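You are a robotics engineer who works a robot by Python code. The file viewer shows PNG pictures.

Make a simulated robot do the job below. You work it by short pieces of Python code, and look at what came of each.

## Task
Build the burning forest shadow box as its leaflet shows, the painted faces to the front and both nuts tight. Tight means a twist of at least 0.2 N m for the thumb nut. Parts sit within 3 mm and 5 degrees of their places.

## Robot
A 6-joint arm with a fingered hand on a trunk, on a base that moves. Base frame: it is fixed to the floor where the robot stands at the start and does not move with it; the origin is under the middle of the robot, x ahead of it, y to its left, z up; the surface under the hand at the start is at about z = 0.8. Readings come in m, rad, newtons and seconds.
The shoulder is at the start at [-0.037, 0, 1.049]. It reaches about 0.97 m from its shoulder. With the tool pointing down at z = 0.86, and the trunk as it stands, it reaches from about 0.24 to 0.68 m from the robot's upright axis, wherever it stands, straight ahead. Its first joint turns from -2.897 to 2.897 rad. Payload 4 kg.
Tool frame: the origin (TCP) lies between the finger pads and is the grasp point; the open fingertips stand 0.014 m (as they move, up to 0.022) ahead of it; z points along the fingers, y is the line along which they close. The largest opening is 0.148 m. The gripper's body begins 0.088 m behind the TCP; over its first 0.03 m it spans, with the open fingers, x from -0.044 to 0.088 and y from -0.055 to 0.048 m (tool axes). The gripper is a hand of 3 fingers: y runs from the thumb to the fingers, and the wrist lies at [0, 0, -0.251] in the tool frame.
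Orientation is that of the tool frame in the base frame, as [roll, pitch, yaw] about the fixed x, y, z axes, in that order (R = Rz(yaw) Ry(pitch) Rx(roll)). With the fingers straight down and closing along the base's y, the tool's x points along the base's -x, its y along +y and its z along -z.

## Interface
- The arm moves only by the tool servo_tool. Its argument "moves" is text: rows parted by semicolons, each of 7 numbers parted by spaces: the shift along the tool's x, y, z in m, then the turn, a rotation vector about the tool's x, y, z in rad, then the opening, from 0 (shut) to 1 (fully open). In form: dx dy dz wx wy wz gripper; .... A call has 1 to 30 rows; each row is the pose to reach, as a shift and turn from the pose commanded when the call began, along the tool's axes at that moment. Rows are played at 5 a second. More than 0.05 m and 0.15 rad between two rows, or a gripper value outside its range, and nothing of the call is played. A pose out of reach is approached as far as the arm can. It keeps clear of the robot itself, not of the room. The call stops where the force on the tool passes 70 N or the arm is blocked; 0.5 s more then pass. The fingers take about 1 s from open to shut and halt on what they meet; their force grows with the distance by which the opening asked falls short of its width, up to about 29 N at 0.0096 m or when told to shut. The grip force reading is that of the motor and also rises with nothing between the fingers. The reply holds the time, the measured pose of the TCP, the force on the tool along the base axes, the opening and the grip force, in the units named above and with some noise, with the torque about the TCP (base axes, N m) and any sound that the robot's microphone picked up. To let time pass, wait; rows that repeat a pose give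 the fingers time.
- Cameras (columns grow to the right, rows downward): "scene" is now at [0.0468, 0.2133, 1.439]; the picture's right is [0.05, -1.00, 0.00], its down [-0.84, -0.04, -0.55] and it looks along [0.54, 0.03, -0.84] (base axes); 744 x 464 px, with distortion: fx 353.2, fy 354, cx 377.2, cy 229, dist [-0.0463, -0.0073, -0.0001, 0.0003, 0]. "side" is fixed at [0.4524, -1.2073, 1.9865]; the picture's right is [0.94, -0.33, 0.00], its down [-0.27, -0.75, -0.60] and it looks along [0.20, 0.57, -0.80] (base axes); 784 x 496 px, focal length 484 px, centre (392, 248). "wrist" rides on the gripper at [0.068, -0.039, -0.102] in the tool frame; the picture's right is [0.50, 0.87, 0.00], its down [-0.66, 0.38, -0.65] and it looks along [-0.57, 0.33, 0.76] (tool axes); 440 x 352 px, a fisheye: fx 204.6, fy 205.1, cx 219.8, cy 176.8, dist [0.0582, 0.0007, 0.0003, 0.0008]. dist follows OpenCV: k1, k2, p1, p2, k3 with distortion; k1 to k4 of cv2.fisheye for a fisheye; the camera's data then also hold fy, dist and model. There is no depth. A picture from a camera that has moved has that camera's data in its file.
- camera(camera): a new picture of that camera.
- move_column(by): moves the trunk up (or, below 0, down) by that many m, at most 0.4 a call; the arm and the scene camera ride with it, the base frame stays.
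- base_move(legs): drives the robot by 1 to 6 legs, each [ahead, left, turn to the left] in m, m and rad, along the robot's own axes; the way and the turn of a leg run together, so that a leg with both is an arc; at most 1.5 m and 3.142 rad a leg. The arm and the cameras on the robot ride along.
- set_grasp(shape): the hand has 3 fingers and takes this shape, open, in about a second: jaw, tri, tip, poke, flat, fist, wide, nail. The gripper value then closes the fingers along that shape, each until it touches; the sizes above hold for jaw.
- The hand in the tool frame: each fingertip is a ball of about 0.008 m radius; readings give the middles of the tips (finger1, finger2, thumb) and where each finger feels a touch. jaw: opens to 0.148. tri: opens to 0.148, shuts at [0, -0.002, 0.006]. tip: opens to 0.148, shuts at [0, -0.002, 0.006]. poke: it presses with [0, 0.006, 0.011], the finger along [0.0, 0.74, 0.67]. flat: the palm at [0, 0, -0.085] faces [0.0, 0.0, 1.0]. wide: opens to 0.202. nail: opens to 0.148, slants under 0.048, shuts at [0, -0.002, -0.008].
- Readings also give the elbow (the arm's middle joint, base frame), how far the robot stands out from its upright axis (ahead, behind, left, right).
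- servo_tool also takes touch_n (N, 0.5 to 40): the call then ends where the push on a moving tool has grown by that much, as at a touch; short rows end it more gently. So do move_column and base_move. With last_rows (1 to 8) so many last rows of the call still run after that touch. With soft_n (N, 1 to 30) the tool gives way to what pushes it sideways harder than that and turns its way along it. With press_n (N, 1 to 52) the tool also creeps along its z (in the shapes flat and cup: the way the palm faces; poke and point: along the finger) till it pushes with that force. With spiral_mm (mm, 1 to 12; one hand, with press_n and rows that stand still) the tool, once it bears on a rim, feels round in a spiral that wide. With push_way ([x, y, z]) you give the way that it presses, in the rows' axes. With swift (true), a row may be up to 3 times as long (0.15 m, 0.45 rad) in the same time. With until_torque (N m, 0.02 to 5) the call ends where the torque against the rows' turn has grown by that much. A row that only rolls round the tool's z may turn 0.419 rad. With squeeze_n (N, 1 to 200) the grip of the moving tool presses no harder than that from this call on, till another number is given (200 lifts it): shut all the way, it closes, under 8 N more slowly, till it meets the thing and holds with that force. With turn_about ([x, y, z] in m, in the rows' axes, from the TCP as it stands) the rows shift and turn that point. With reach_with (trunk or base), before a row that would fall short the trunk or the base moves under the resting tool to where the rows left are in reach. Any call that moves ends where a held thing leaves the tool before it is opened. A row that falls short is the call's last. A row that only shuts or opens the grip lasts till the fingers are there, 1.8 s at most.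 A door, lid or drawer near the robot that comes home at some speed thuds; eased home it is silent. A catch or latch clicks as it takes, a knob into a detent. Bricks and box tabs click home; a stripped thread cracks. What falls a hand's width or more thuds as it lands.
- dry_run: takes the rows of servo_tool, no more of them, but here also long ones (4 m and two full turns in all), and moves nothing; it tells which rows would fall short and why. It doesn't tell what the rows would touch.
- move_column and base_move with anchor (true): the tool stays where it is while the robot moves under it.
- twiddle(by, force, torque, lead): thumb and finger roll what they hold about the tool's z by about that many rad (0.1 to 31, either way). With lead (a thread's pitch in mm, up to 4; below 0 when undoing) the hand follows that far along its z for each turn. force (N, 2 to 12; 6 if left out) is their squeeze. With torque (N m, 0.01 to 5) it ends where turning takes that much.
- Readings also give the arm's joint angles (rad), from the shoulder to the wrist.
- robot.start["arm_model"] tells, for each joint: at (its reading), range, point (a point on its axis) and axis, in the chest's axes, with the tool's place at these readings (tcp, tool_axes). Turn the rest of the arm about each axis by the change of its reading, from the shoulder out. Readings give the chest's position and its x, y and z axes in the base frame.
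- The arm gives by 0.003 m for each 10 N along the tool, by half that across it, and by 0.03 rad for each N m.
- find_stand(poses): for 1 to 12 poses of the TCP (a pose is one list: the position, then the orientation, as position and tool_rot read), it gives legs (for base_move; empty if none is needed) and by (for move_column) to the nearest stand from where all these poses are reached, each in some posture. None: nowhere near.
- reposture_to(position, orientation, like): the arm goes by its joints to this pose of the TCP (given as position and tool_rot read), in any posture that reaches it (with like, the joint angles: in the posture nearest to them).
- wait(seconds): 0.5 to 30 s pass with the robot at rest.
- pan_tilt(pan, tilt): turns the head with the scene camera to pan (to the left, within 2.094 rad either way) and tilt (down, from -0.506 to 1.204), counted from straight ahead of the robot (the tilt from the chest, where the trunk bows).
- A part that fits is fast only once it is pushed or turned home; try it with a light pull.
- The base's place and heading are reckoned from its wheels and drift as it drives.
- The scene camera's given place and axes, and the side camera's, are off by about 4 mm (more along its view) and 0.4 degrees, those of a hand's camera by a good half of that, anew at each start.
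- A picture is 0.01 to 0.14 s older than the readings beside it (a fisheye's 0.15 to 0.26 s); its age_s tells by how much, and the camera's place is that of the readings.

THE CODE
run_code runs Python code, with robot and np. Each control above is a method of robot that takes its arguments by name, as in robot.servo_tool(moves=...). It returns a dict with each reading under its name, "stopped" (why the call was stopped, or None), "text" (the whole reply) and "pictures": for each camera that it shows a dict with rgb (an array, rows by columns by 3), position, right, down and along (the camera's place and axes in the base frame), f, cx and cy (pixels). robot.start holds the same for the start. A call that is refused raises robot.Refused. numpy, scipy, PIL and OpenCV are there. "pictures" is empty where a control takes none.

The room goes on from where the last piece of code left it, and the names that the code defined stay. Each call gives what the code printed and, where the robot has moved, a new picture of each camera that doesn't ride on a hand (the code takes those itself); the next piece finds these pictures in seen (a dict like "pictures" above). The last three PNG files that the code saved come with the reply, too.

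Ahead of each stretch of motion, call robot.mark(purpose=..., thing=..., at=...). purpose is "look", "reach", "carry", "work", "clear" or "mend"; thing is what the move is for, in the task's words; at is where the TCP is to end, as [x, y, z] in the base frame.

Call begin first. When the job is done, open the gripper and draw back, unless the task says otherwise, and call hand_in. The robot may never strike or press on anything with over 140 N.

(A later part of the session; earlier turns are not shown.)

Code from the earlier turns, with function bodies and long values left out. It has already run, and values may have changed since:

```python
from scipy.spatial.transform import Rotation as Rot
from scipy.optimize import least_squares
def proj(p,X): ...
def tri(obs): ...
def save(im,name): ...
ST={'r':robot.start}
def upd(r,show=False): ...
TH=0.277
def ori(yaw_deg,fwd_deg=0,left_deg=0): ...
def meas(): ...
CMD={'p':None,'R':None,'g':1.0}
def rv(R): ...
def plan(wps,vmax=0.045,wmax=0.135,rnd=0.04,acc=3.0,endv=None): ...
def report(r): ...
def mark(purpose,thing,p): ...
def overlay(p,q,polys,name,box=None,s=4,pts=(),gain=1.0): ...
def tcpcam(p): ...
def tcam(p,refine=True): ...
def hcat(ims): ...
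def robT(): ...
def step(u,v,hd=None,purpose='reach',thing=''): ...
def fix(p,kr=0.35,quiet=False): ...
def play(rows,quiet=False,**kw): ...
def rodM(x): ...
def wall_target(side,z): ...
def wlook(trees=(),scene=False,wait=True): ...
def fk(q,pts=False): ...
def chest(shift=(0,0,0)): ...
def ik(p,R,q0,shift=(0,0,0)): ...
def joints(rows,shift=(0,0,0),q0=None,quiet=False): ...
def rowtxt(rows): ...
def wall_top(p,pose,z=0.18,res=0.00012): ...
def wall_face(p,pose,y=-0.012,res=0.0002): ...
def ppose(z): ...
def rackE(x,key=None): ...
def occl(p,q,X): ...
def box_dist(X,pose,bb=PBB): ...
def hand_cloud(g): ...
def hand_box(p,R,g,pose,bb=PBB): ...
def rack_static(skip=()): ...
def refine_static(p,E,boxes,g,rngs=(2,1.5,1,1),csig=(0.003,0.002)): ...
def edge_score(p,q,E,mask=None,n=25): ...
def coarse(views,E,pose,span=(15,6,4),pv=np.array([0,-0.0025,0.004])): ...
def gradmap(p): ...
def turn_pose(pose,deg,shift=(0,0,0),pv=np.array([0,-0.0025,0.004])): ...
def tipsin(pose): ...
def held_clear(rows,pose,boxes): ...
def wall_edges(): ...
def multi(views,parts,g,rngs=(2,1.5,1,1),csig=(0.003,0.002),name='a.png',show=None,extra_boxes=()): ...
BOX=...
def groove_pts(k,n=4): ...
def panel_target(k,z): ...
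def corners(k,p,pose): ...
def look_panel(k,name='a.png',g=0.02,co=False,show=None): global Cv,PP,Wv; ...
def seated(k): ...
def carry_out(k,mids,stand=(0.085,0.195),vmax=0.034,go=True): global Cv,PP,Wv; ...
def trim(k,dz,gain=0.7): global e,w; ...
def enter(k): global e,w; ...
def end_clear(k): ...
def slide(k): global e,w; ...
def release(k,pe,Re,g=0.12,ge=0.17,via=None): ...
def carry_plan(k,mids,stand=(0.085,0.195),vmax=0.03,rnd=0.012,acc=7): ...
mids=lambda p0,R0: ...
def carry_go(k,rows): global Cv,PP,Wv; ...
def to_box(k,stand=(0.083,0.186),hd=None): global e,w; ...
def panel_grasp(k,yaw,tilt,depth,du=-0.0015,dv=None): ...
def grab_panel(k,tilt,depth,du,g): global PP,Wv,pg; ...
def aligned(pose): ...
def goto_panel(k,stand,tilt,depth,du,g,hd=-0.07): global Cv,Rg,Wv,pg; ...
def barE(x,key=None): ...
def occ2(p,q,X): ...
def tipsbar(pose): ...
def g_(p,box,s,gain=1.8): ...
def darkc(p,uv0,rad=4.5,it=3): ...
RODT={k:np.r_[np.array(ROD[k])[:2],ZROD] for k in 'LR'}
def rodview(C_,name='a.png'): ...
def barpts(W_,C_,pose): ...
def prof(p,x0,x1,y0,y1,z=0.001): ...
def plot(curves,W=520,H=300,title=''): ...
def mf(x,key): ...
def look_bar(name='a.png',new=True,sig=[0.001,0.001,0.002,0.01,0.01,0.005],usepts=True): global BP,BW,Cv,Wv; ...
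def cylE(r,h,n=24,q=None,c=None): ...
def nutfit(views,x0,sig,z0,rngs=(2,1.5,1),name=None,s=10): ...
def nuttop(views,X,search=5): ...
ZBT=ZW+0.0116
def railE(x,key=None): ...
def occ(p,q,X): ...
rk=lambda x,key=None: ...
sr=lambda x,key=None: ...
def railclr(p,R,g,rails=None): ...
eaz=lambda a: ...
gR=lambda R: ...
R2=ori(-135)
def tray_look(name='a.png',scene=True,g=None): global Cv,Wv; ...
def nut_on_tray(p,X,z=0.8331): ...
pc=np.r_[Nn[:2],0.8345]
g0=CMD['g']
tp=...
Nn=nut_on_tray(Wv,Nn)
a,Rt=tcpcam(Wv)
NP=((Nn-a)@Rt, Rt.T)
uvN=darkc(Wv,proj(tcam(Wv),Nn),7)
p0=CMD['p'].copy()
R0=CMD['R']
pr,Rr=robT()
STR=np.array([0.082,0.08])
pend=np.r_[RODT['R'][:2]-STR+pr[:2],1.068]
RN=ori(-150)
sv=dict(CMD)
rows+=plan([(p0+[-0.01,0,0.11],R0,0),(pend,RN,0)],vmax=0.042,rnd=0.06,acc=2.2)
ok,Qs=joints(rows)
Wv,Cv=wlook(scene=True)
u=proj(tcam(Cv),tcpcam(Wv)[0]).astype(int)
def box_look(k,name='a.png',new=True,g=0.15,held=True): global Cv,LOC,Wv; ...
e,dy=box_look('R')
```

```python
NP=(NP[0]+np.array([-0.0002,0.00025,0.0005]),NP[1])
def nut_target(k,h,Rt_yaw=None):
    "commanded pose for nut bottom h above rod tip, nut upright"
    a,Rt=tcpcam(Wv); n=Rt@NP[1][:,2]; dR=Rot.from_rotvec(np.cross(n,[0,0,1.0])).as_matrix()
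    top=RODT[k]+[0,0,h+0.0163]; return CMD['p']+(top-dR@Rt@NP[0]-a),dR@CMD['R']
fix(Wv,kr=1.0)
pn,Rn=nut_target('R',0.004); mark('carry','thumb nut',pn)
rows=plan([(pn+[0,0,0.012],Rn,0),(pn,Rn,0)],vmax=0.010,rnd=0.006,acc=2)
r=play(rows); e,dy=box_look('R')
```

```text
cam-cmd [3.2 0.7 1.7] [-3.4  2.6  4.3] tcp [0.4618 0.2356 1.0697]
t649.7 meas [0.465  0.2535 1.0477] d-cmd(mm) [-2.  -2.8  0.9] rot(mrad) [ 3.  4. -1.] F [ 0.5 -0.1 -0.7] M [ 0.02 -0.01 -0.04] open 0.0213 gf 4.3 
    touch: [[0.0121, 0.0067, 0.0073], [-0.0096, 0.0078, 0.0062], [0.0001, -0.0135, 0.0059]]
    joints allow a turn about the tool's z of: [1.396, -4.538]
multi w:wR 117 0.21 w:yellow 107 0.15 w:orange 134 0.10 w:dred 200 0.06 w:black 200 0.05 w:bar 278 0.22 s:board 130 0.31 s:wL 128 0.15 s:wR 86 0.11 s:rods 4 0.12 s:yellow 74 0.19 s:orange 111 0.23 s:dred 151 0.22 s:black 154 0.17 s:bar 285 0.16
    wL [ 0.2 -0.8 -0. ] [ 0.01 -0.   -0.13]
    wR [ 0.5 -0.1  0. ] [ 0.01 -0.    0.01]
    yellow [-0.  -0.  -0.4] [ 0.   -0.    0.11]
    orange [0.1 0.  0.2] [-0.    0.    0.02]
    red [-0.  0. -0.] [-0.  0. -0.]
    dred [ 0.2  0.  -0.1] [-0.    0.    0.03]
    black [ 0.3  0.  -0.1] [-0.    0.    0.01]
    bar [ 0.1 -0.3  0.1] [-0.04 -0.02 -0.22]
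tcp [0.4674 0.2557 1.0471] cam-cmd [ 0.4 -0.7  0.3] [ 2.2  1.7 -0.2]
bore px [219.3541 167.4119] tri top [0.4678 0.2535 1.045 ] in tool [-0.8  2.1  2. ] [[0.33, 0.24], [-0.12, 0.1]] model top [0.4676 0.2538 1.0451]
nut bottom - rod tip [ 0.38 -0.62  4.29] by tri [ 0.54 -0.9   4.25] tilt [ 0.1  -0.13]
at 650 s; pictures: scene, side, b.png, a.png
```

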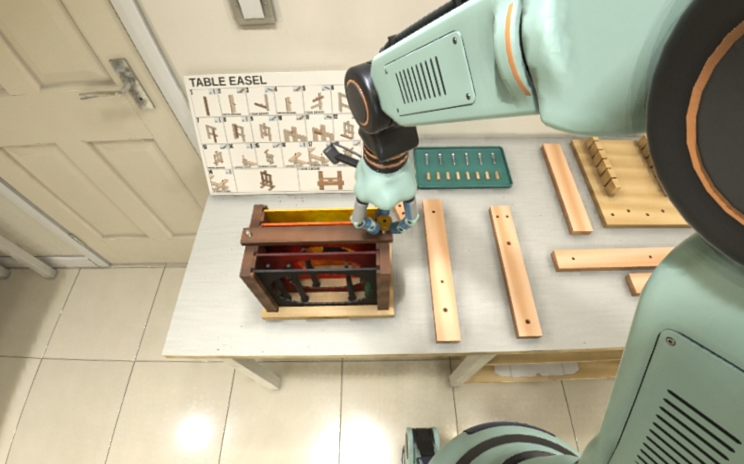

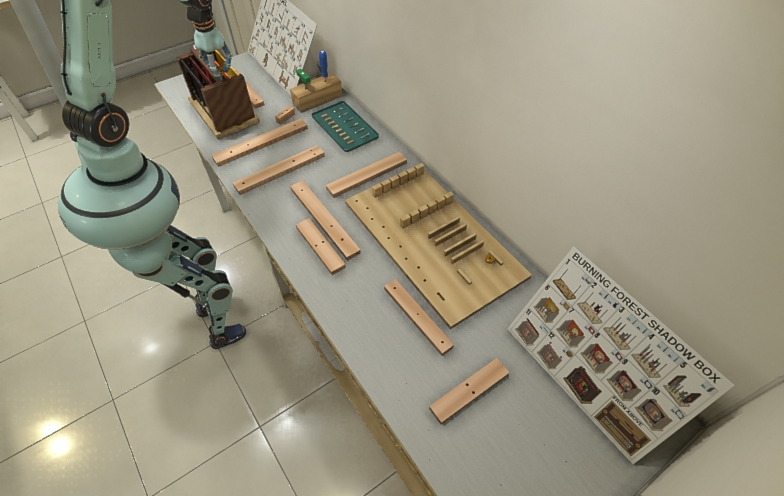

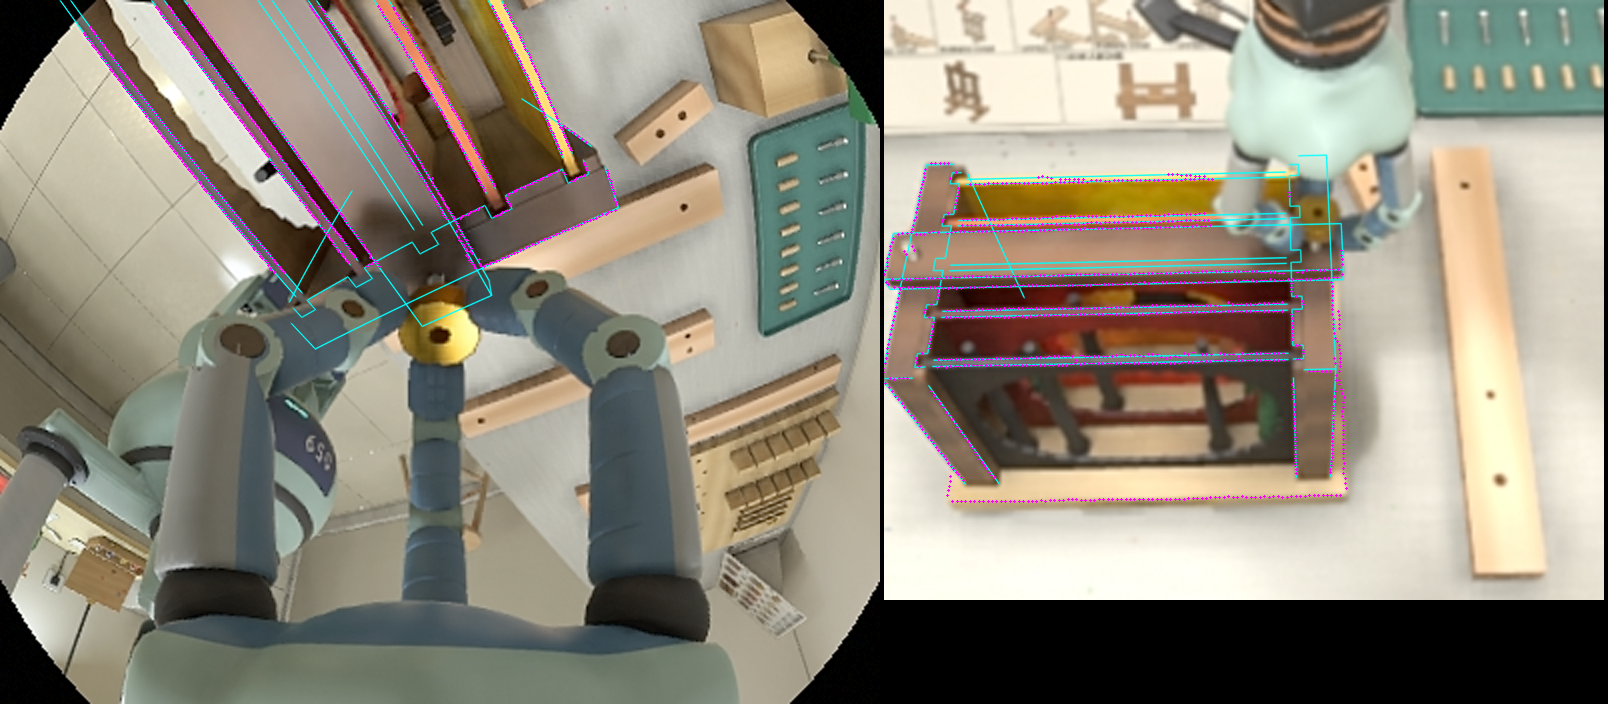

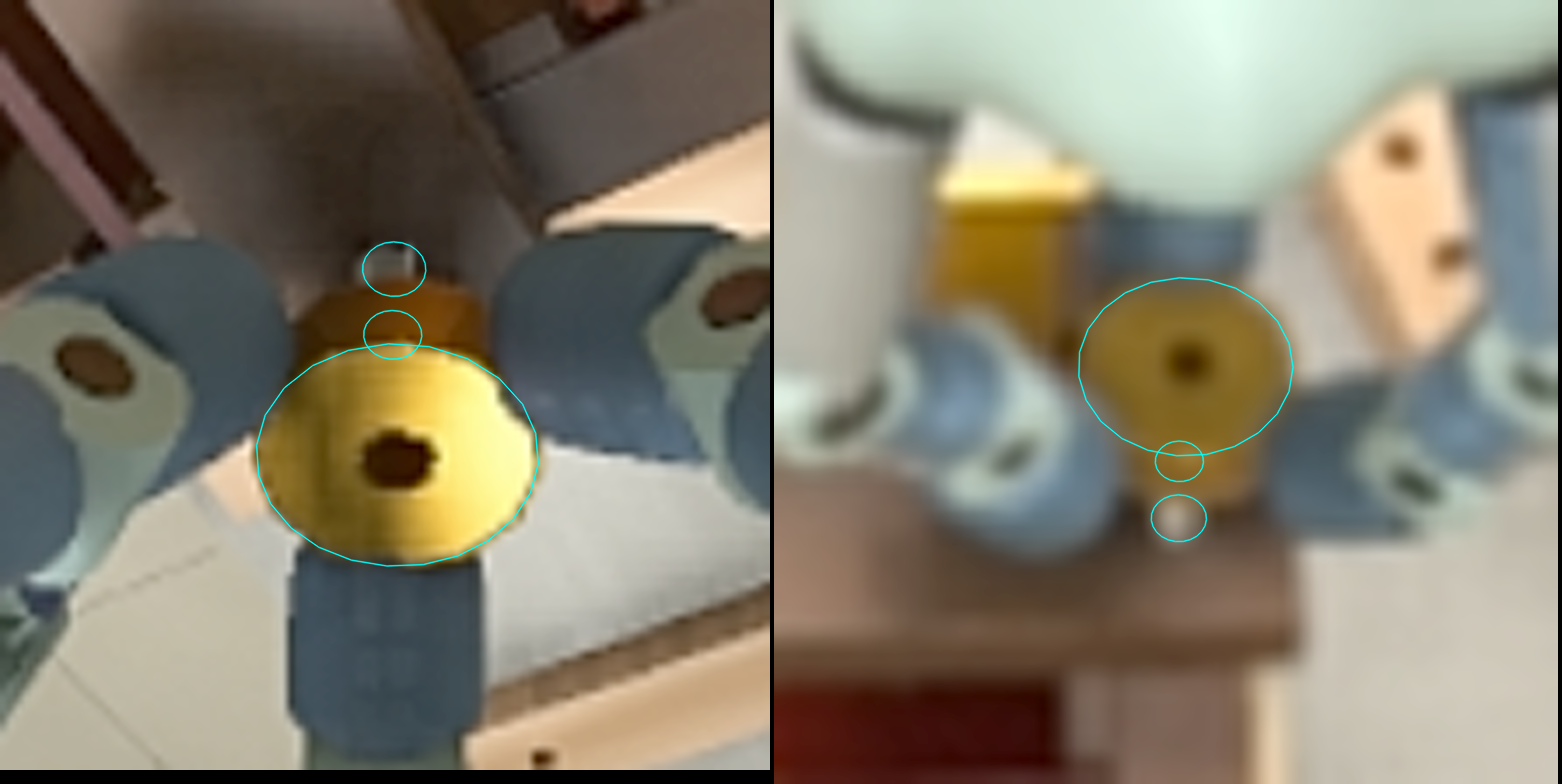

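```python
p0=CMD['p'].copy(); R0=CMD['R']; c=np.array([-0.0003,0.0005,0])
mark('carry','thumb nut',p0+c-[0,0,0.007])
rows=[(p0+c-[0,0,z*1e-3],R0,0) for z in (1.5,3,4.2,5.2,6.1,7,7.8,8.6,9.4,10.2)]
r=play(rows,touch_n=2.5); e,dy=box_look('R'); report(ST['r']); print(ST['r']['fingertips'])
```

```text
t652.5 meas [0.4636 0.2539 1.0382] d-cmd(mm) [-3.1 -2.9  1.6] rot(mrad) [ 3.  4. -1.] F [0.6 0.3 0.5] M [-0.02  0.03  0.  ] open 0.0214 gf 5.2 
    touch: [[0.0121, 0.0066, 0.0058], [-0.0097, 0.0071, 0.0059], [0.0007, -0.0128, 0.0062]]
    joints allow a turn about the tool's z of: [1.396, -4.538]
multi w:wR 112 0.23 w:yellow 112 0.15 w:orange 140 0.12 w:dred 207 0.06 w:black 196 0.05 w:bar 280 0.18 s:board 126 0.31 s:wL 128 0.14 s:wR 85 0.11 s:rods 4 0.14 s:yellow 74 0.18 s:orange 115 0.23 s:dred 151 0.21 s:black 152 0.17 s:bar 272 0.15
    wL [ 0.2 -0.8 -0. ] [ 0.01 -0.   -0.12]
    wR [ 0.5 -0.1  0. ] [ 0.01 -0.    0.12]
    yellow [ 0.  -0.  -0.4] [-0.    0.    0.11]
    orange [0.2 0.  0.2] [-0.    0.    0.01]
    red [0. 0. 0.] [-0.  0.  0.]
    dred [ 0.1  0.  -0. ] [-0.    0.    0.02]
    black [0.2 0.  0. ] [-0.    0.    0.01]
    bar [ 0.  -0.5  0.2] [-0.06 -0.02 -0.2 ]
tcp [0.4657 0.257  1.037 ] cam-cmd [-0.9  0.2  0.5] [ 2.1  1.8 -0.6]
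bore px [219.3343 167.3961] tri top [0.466  0.2546 1.0348] in tool [-0.9  2.1  2.2] [[0.33, 0.23], [-0.12, 0.1]] model top [0.466  0.2551 1.0351]
nut bottom - rod tip [-1.27  0.7  -5.74] by tri [-1.2   0.27 -6.02] tilt [ 0.1  -0.12]
t653.0 meas [0.4636 0.2539 1.0383] d-cmd(mm) [-3.1 -2.9  1.7] rot(mrad) [ 3.  4. -1.] F [-1.2 -0.2  0.5] M [-0.03 -0.01  0.  ] open 0.0214 gf 3.9 
    mean force: [-0.16, -0.66, -0.26]
    touch: [[0.0116, 0.0078, 0.0057], [-0.0101, 0.0076, 0.0058], [0.0014, -0.0132, 0.006]]
[[0.0174, 0.0088, 0.0064], [-0.0165, 0.0094, 0.0065], [-0.0002, -0.019, 0.0064]]
at 653 s; pictures: scene, side, b.png, a.png
```

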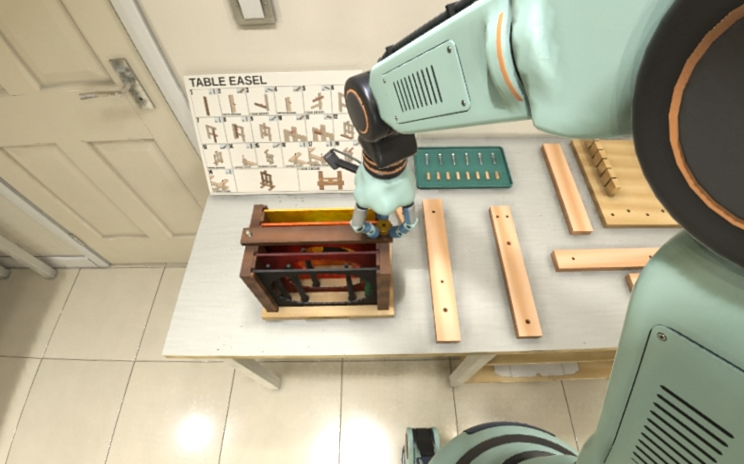

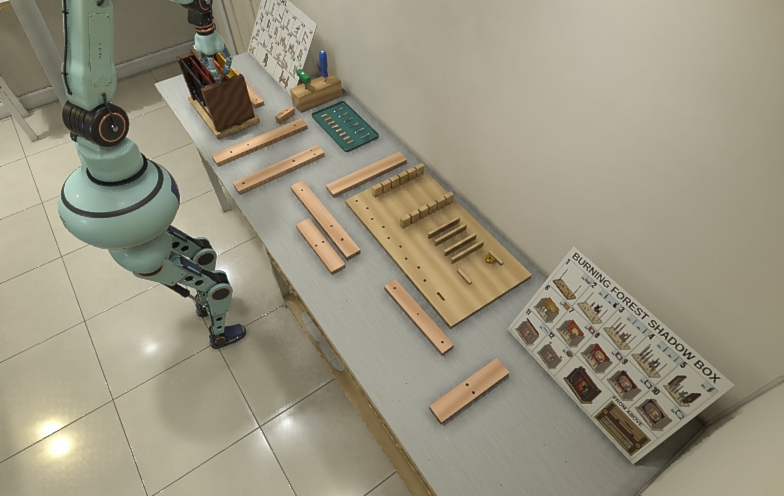

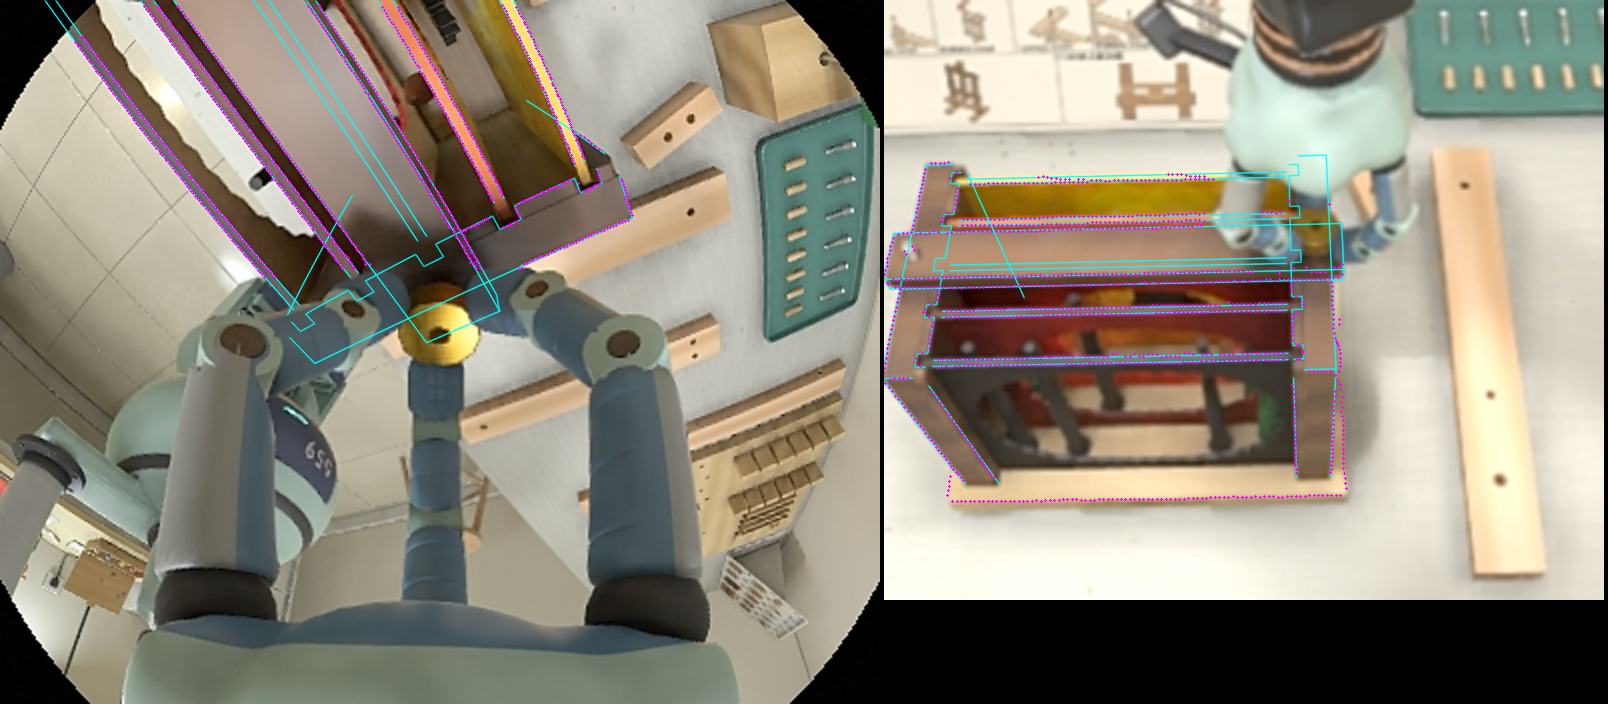

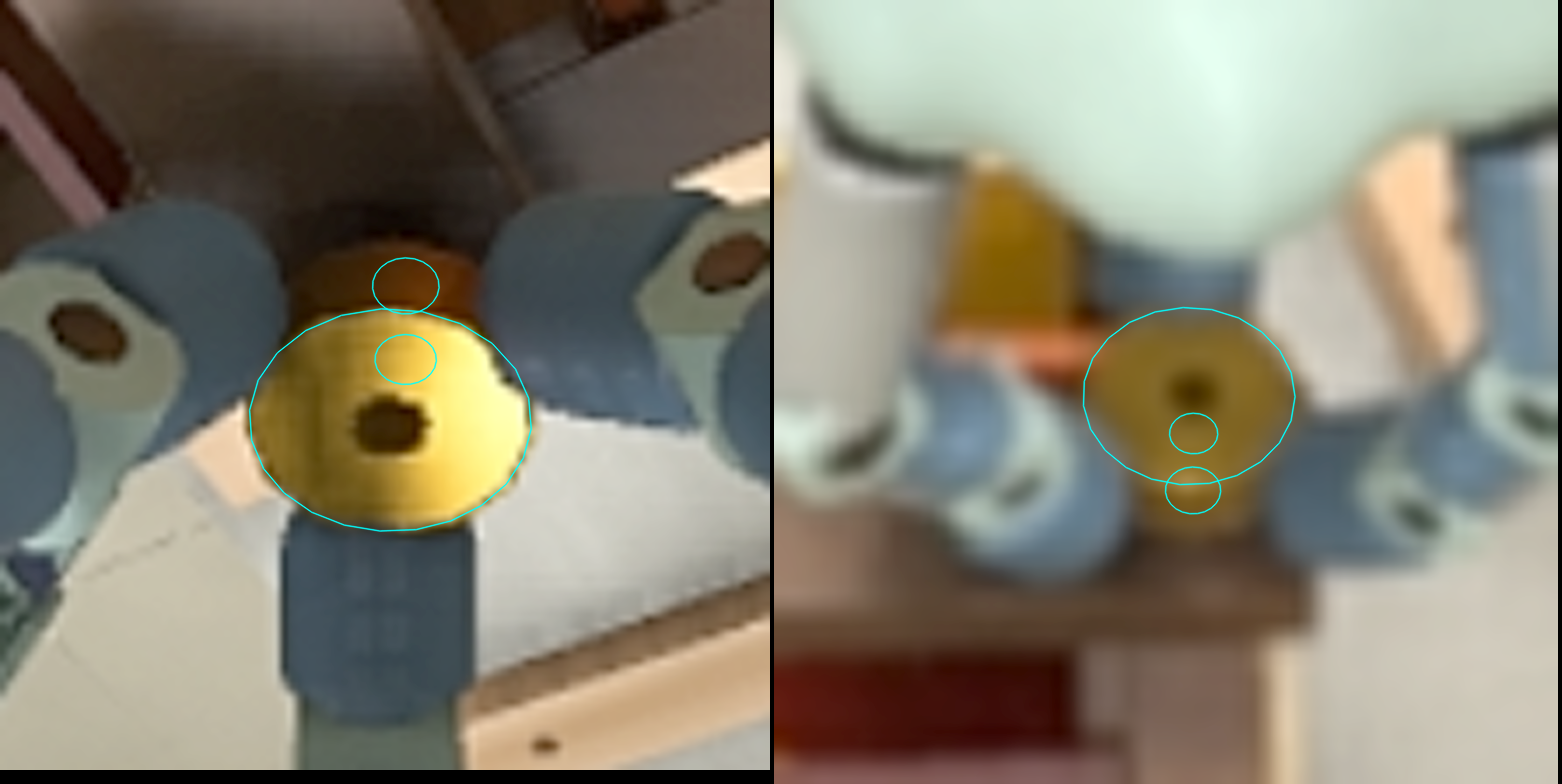

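```python
p0=CMD['p'].copy(); R0=CMD['R']; c=np.array([0.0009,-0.0004,0])
rows=[(p0+c-[0,0,z*1e-3],R0,0) for z in (0.3,1.0,1.7,2.4,3.1,3.8,4.5,5.2,5.9)]
r=play(rows,touch_n=2.5); e,dy=box_look('R'); report(ST['r']); print(ST['r']['fingertips'])
```

```text
t654.6 meas [0.4643 0.2533 1.035 ] d-cmd(mm) [-3.3 -3.1  4.3] rot(mrad) [ 2.  4. -2.] F [-1.3  1.1 -1.6] M [ 0.04  0.02 -0.02] open 0.0207 gf 5.3 | STOP: stopped in row 5: the force on the tool changed by as much as was asked; the commanded pose now lies on the row's line, as far along as the tool got
    touch: [[0.0117, 0.007, 0.0064], [-0.0099, 0.0071, 0.0059], [0.0008, -0.0125, 0.006]]
    joints allow a turn about the tool's z of: [1.396, -4.538]
multi w:wR 108 0.18 w:yellow 113 0.17 w:orange 142 0.11 w:dred 209 0.05 w:black 194 0.06 w:bar 269 0.19 s:board 126 0.31 s:wL 128 0.14 s:wR 83 0.12 s:rods 4 0.29 s:yellow 74 0.18 s:orange 117 0.23 s:dred 151 0.23 s:black 155 0.16 s:bar 272 0.14
    wL [ 0.2 -0.7 -0. ] [ 0.01 -0.   -0.13]
    wR [ 0.6 -0.1 -0. ] [0.   0.   0.07]
    yellow [ 0.1  0.  -0.4] [-0.    0.    0.13]
    orange [0.2 0.  0.2] [-0.    0.    0.04]
    red [-0. -0. -0.] [ 0. -0.  0.]
    dred [ 0.1  0.  -0. ] [-0.    0.    0.02]
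    black [0.2 0.  0.1] [-0.    0.    0.01]
    bar [ 0.  -0.5  0.3] [-0.06 -0.03 -0.18]
tcp [0.4664 0.2569 1.0344] cam-cmd [-1.1  0.4  1.1] [ 2.1  2.9 -0.6]
bore px [219.1333 166.922 ] tri top [0.4669 0.2549 1.0323] in tool [-0.6  1.9  2.1] [[0.51, 0.36], [-0.18, 0.15]] model top [0.4667 0.255  1.0324]
nut bottom - rod tip [-0.58  0.58 -8.4 ] by tri [-0.32  0.54 -8.5 ] tilt [ 0.17 -0.12]
t655.1 meas [0.4644 0.2533 1.035 ] d-cmd(mm) [-3.2 -3.1  1.7] rot(mrad) [ 2.  4. -2.] F [-1.2  1.  -2. ] M [0.03 0.01 0.03] open 0.0208 gf 6.1 
    mean force: [-1.25, 0.57, -1.85]
    touch: [[0.0117, 0.0071, 0.0056], [-0.0092, 0.007, 0.007], [0.0004, -0.014, 0.0067]]
[[0.0174, 0.0088, 0.0064], [-0.015, 0.0096, 0.0062], [-0.0002, -0.019, 0.0064]]
at 655 s; pictures: scene, side, b.png, a.png
```

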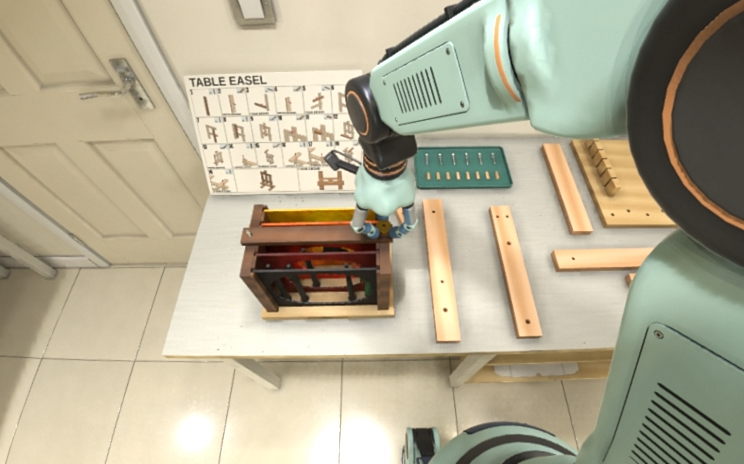

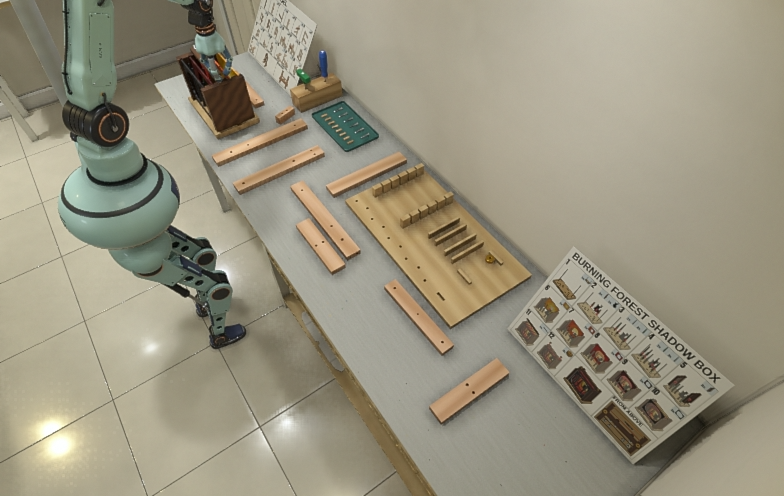

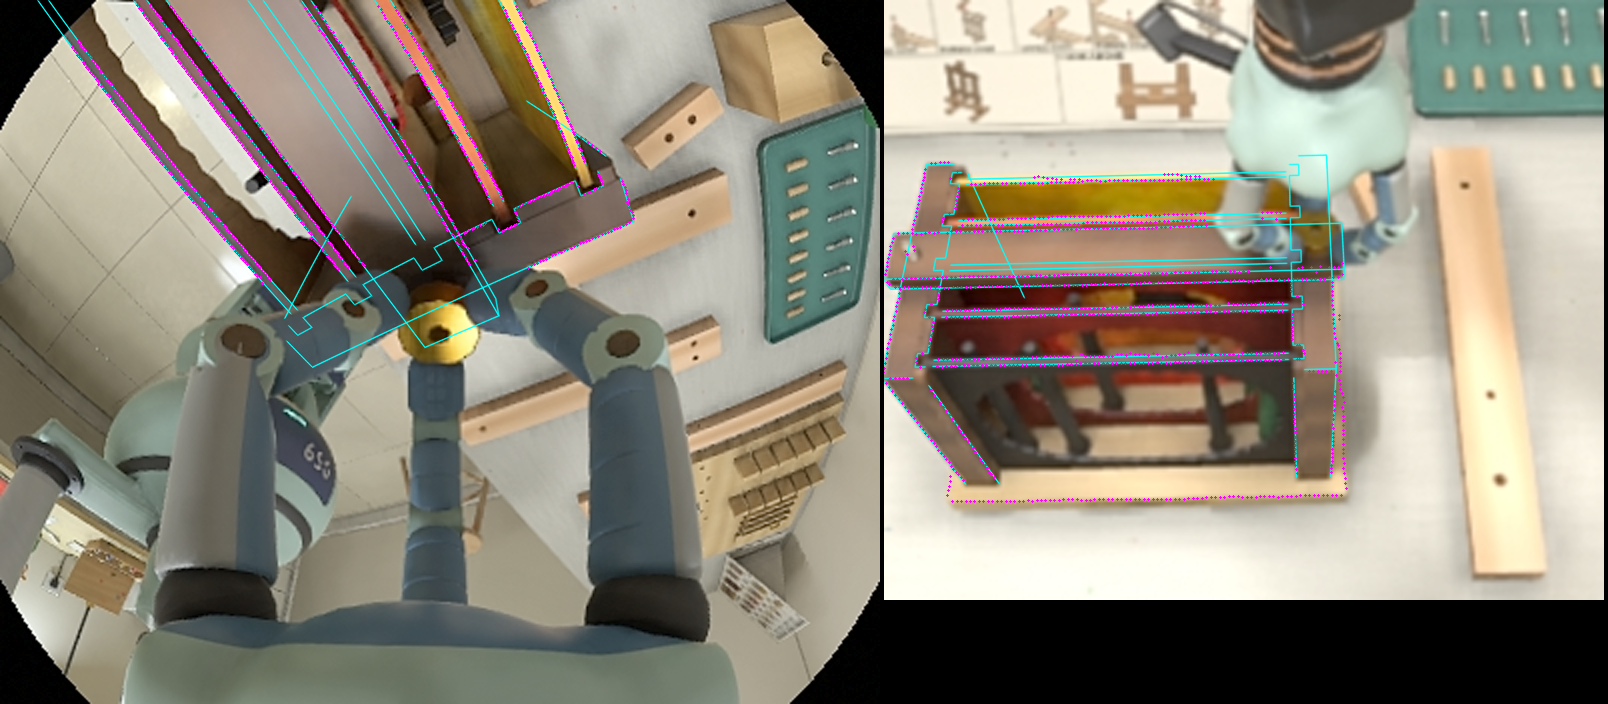

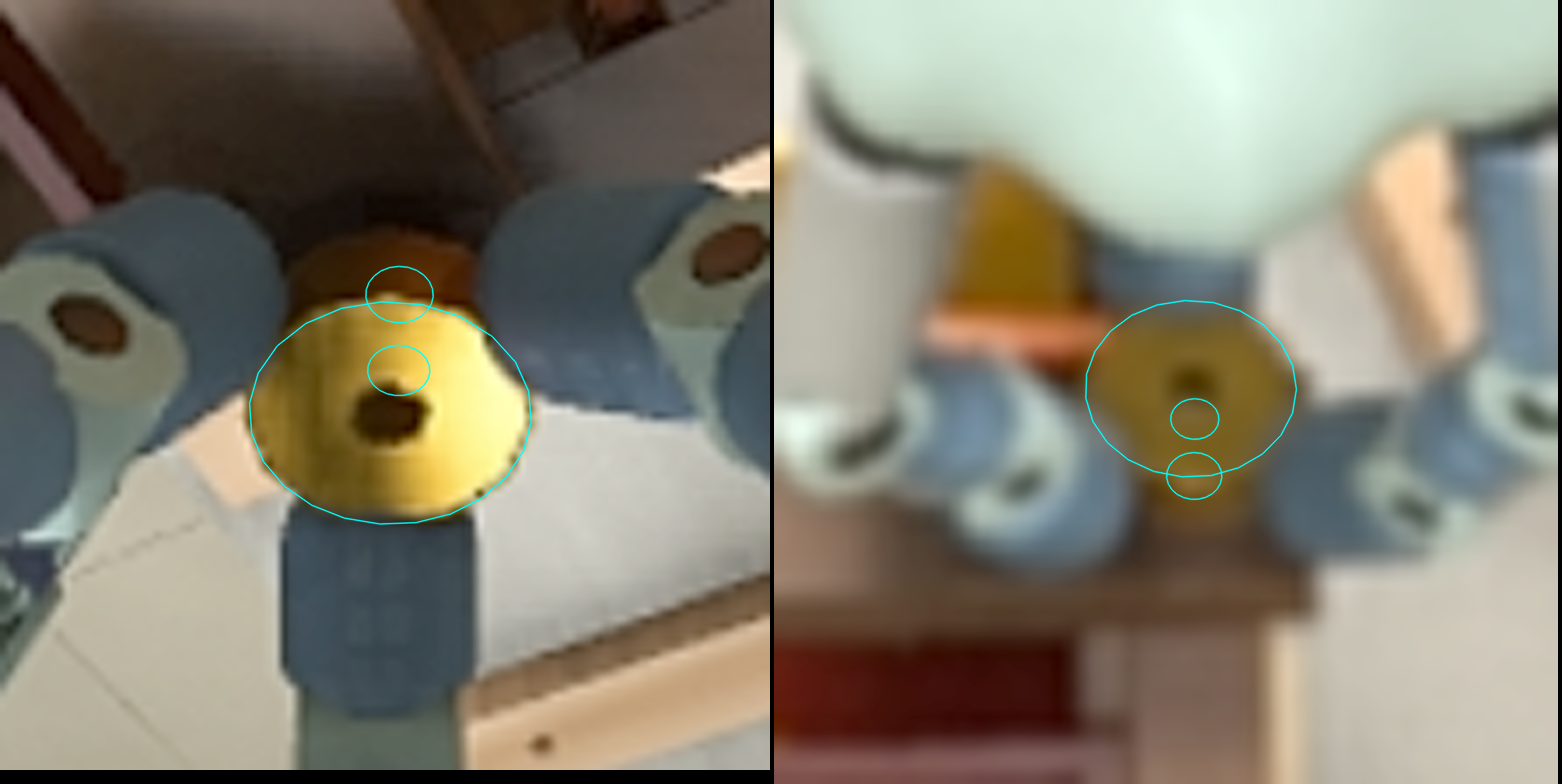

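```python
mark('work','thumb nut',CMD['p']-[0,0,0.005])
def nut_top(k,z):
    X=np.r_[RODT[k][:2],z]; uw=darkc(Wv,darkc(Wv,proj(tcam(Wv),X),6,it=0),7); us=darkc(Cv,proj(tcam(Cv),X),3.8); Y,res=tri([(tcam(Wv),uw),(tcam(Cv),us)])
    q=tcam(Wv); o=least_squares(lambda t:proj(q,np.r_[X[:2],t[0]])-uw,[z],x_scale=0.001)
    print('nut top tri',Y,'above bar %.1f'%((Y[2]-ZBT)*1e3),'on axis (wrist) %.1f'%((o.x[0]-ZBT)*1e3),o.fun.round(2),[r_.tolist() for r_ in res]); return Y
Y=nut_top('R',1.032)
m0=meas()
r=upd(robot.twiddle(by=6.28,force=6,torque=0.26,lead=1.0)); print(r['text'])
m1=meas(); CMD['p']=CMD['p']+m1[0]-m0[0]; CMD['R']=m1[1]@m0[1].T@CMD['R']; print((m1[0]-m0[0])*1e3,np.degrees(rv(m1[1]@m0[1].T)))
box_look('R',held=False); Y=nut_top('R',1.031)
```

```text
nut top tri [0.4669 0.2549 1.0323] above bar 21.1 on axis (wrist) 20.3 [1.26 0.01] [[0.51, 0.36], [-0.18, 0.15]]
clock: 681.3
position: [0.4389, 0.3359, 1.033]
tool_rot: [3.138, -0.001, 0.669]
wrist_force: [-1.0, -0.8, -0.7]
mean force: [0.37, 0.01, 0.02]
wrist_torque: [0.0, 0.01, 0.03]
opening: 0.0299
grip_force: 0.0
shape: tip
fingertips: [[0.0203, 0.0113, 0.0059], [-0.0194, 0.011, 0.0059], [0.0003, -0.0226, 0.0063]]
joint angles: [-0.538, 0.272, 0.0, 1.939, -0.075, 0.84, 1.557]
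elbow: [0.2134, 0.1632, 1.4869]
trunk travel left (down, up): [-0.297, 0.019]
robot x, y, heading: [0.078, 0.0859, 0.069]
stands out: [0.44, 0.26, 0.331, 0.26]
chest position: [0.0334, 0.0836, 1.153]
chest axes: [[0.9925, 0.0667, -0.1028], [-0.067, 0.9978, 0.0], [0.1025, 0.0069, 0.9947]]
head pan, tilt: [0.045, 0.995]
stops so far: 1
fingers rolled: 6.283
strokes: 3
[ 1.6263  3.3234 -2.    ] [-0.3613 -0.4195  0.0003]
multi w:wR 125 0.24 w:rods 10 0.32 w:yellow 118 0.16 w:orange 148 0.12 w:dred 211 0.05 w:black 191 0.05 w:bar 287 0.20 s:board 128 0.29 s:wL 128 0.15 s:wR 87 0.12 s:rods 6 0.15 s:yellow 77 0.18 s:orange 118 0.23 s:dred 151 0.20 s:black 154 0.18 s:bar 277 0.14
    wL [ 0.3 -0.8 -0. ] [ 0.01  0.   -0.14]
    wR [ 0.7 -0.2  0. ] [ 0.01 -0.   -0.04]
    yellow [ 0.2  0.  -0.4] [0.   0.   0.13]
    orange [0.3 0.  0.1] [-0.    0.    0.05]
    red [ 0. -0.  0.] [ 0. -0. -0.]
    dred [ 0.2  0.  -0.1] [0.   0.   0.06]
    black [ 0.3  0.  -0. ] [0.01 0.   0.04]
    bar [ 0.2 -0.4  0.2] [-0.03 -0.03 -0.19]
tcp [0.4682 0.2579 1.0325] cam-cmd [-1.  -1.8  1.2] [ 2.1  3.  -2.3]
nut top tri [0.4669 0.2547 1.0309] above bar 19.6 on axis (wrist) 19.3 [0.78 0.  ] [[0.16, 0.11], [-0.06, 0.05]]
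at 682 s; pictures: scene, side, b.png, a.png
```

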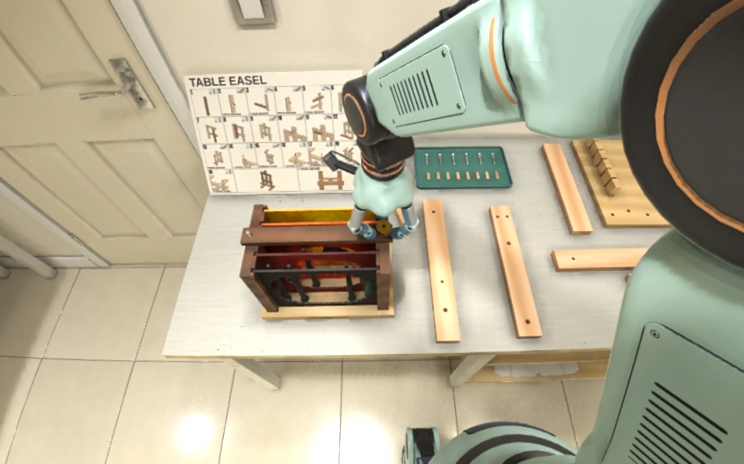

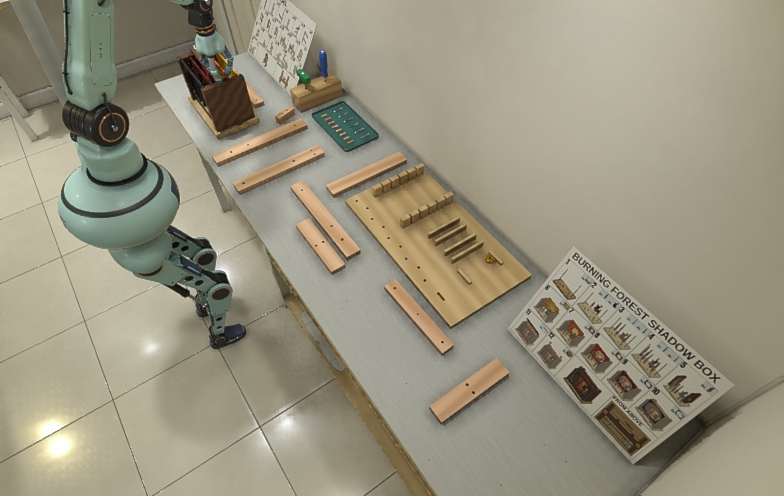

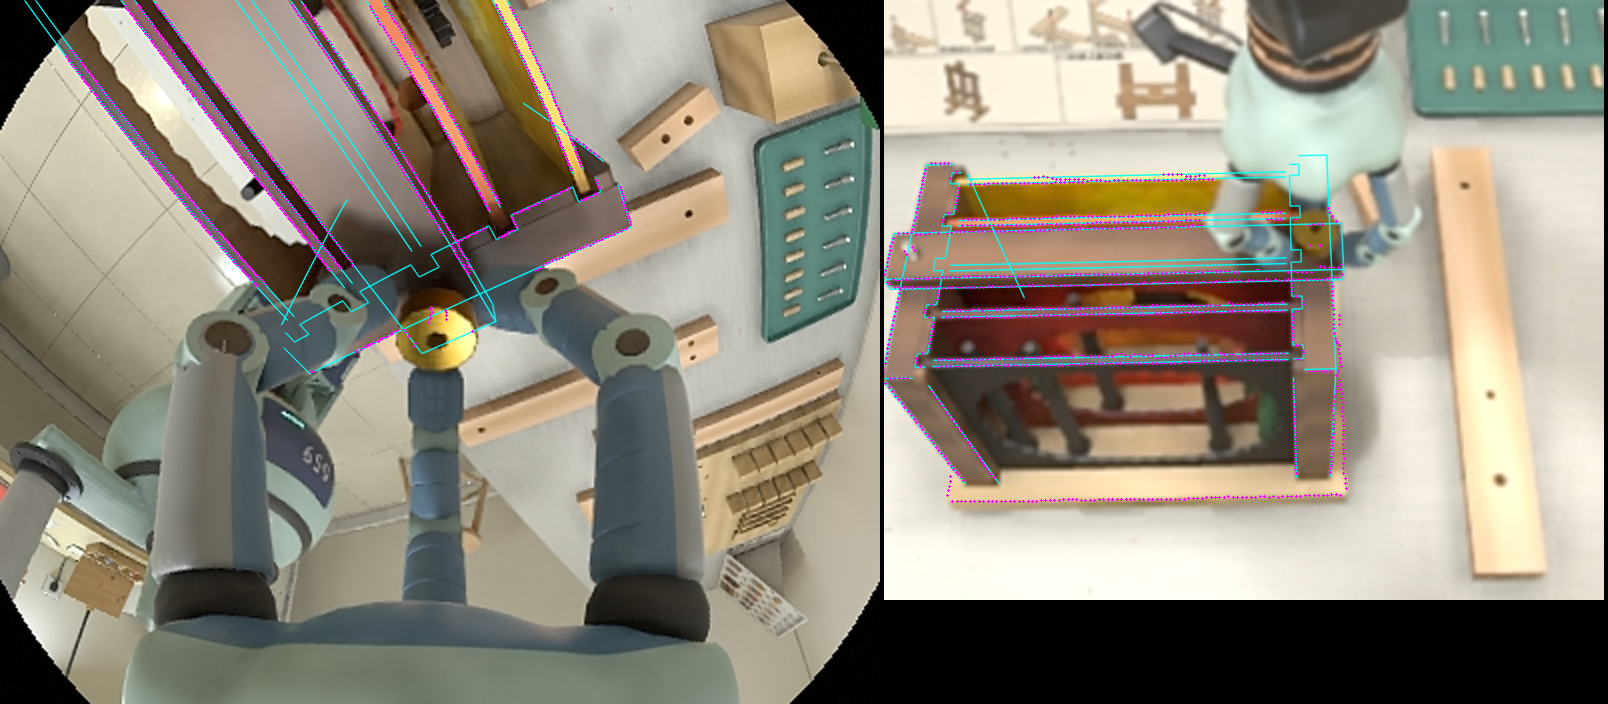

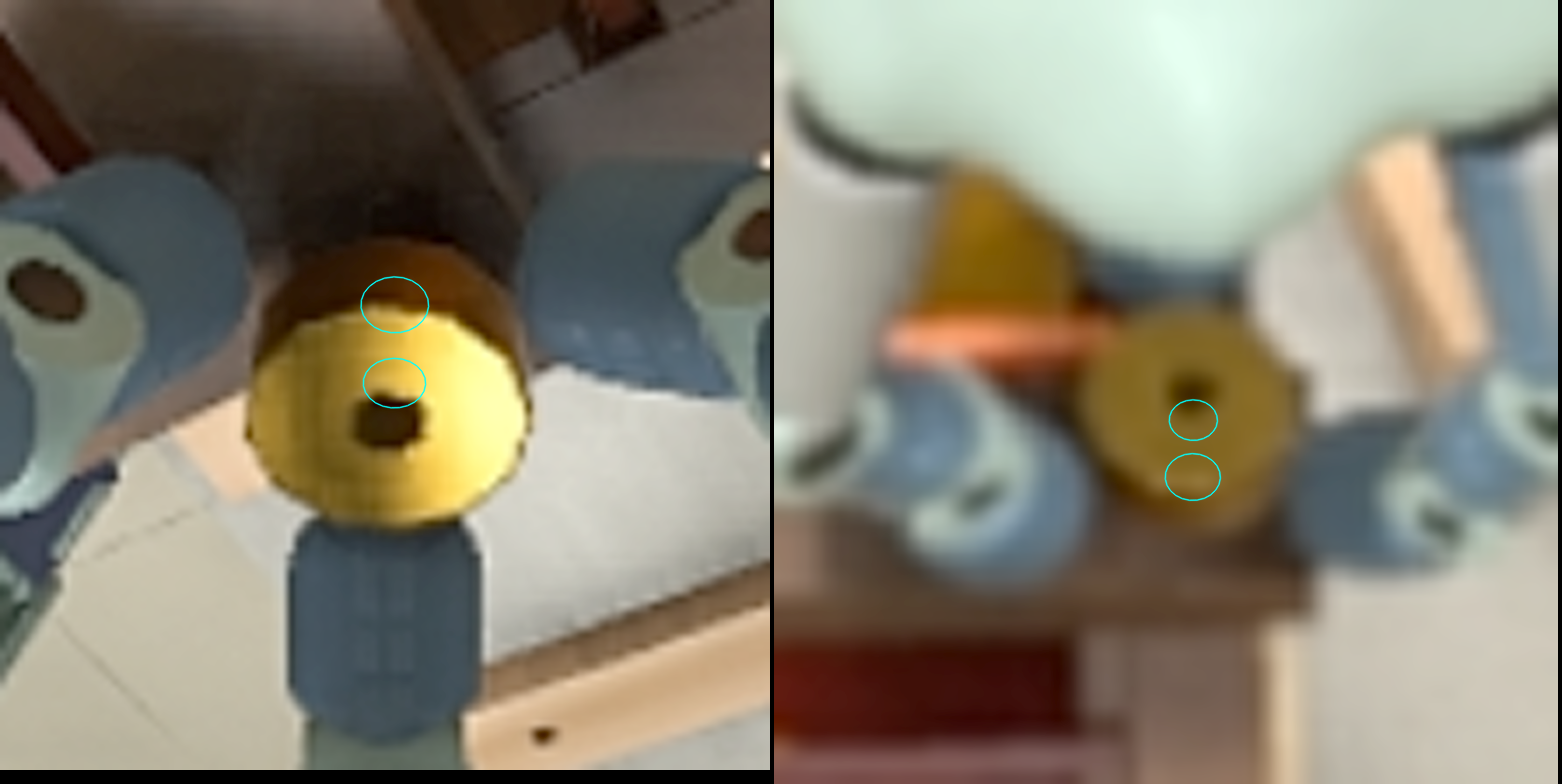

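```python
def tw(**kw):
    m0=meas(); r=upd(robot.twiddle(**kw))
    m1=meas(); CMD['p']=CMD['p']+m1[0]-m0[0]; CMD['R']=m1[1]@m0[1].T@CMD['R']; CMD['g']=r['opening']/0.148
    report(r); print('moved',(m1[0]-m0[0])*1e3,np.degrees(rv(m1[1]@m0[1].T))); return r
r=tw(by=25,force=6,torque=0.26,lead=1.0)
box_look('R',held=False); Y=nut_top('R',1.028)
```

```text
t749.6 meas [0.466  0.2536 1.0303] d-cmd(mm) [-3.2 -3.1  1.7] rot(mrad) [ 5.  0. -2.] F [-0.1  0.4  0.1] M [-0.04  0.03  0.04] open 0.0296 gf 0.1 
    mean force: [0.01, -0.08, 0.1]
    fingers rolled: 19.897
    strokes: 7
moved [ 0.0235 -3.0265 -2.7   ] [  0.1636   0.9035 -60.2751]
multi w:board 132 0.13 w:wL 152 0.12 w:wR 141 0.24 w:rods 4 0.44 w:yellow 237 0.14 w:orange 251 0.14 w:dred 60 0.08 w:black 120 0.13 w:bar 353 0.20 s:board 125 0.25 s:wL 127 0.13 s:wR 82 0.13 s:rods 4 0.15 s:yellow 72 0.16 s:orange 133 0.25 s:dred 151 0.20 s:black 155 0.17 s:bar 267 0.12
    wL [ 0.7 -0.7 -0.1] [ 0.01 -0.   -0.12]
    wR [ 0.3 -0.4 -0.1] [ 0.01 -0.   -0.12]
    yellow [ 0.2  0.  -0.3] [0.  0.  0.1]
    orange [0.5 0.  0.1] [0.   0.   0.02]
    red [ 0. -0. -0.] [-0.  0.  0.]
    dred [ 0.5  0.  -0.1] [0.   0.   0.03]
    black [ 0.7  0.  -0.3] [-0.01  0.   -0.02]
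    bar [ 0.3 -0.2  0.4] [-0.07 -0.05 -0.17]
tcp [0.4696 0.2541 1.0281] cam-cmd [ 0.3 -2.6 -0.5] [ 3.8 -0.9 -2.1]
nut top tri [0.4684 0.2601 1.031 ] above bar 19.7 on axis (wrist) 18.3 [0.08 0.  ] [[-9.12, -0.17], [3.3, -0.01]]
at 750 s; pictures: scene, side, b.png, a.png
```

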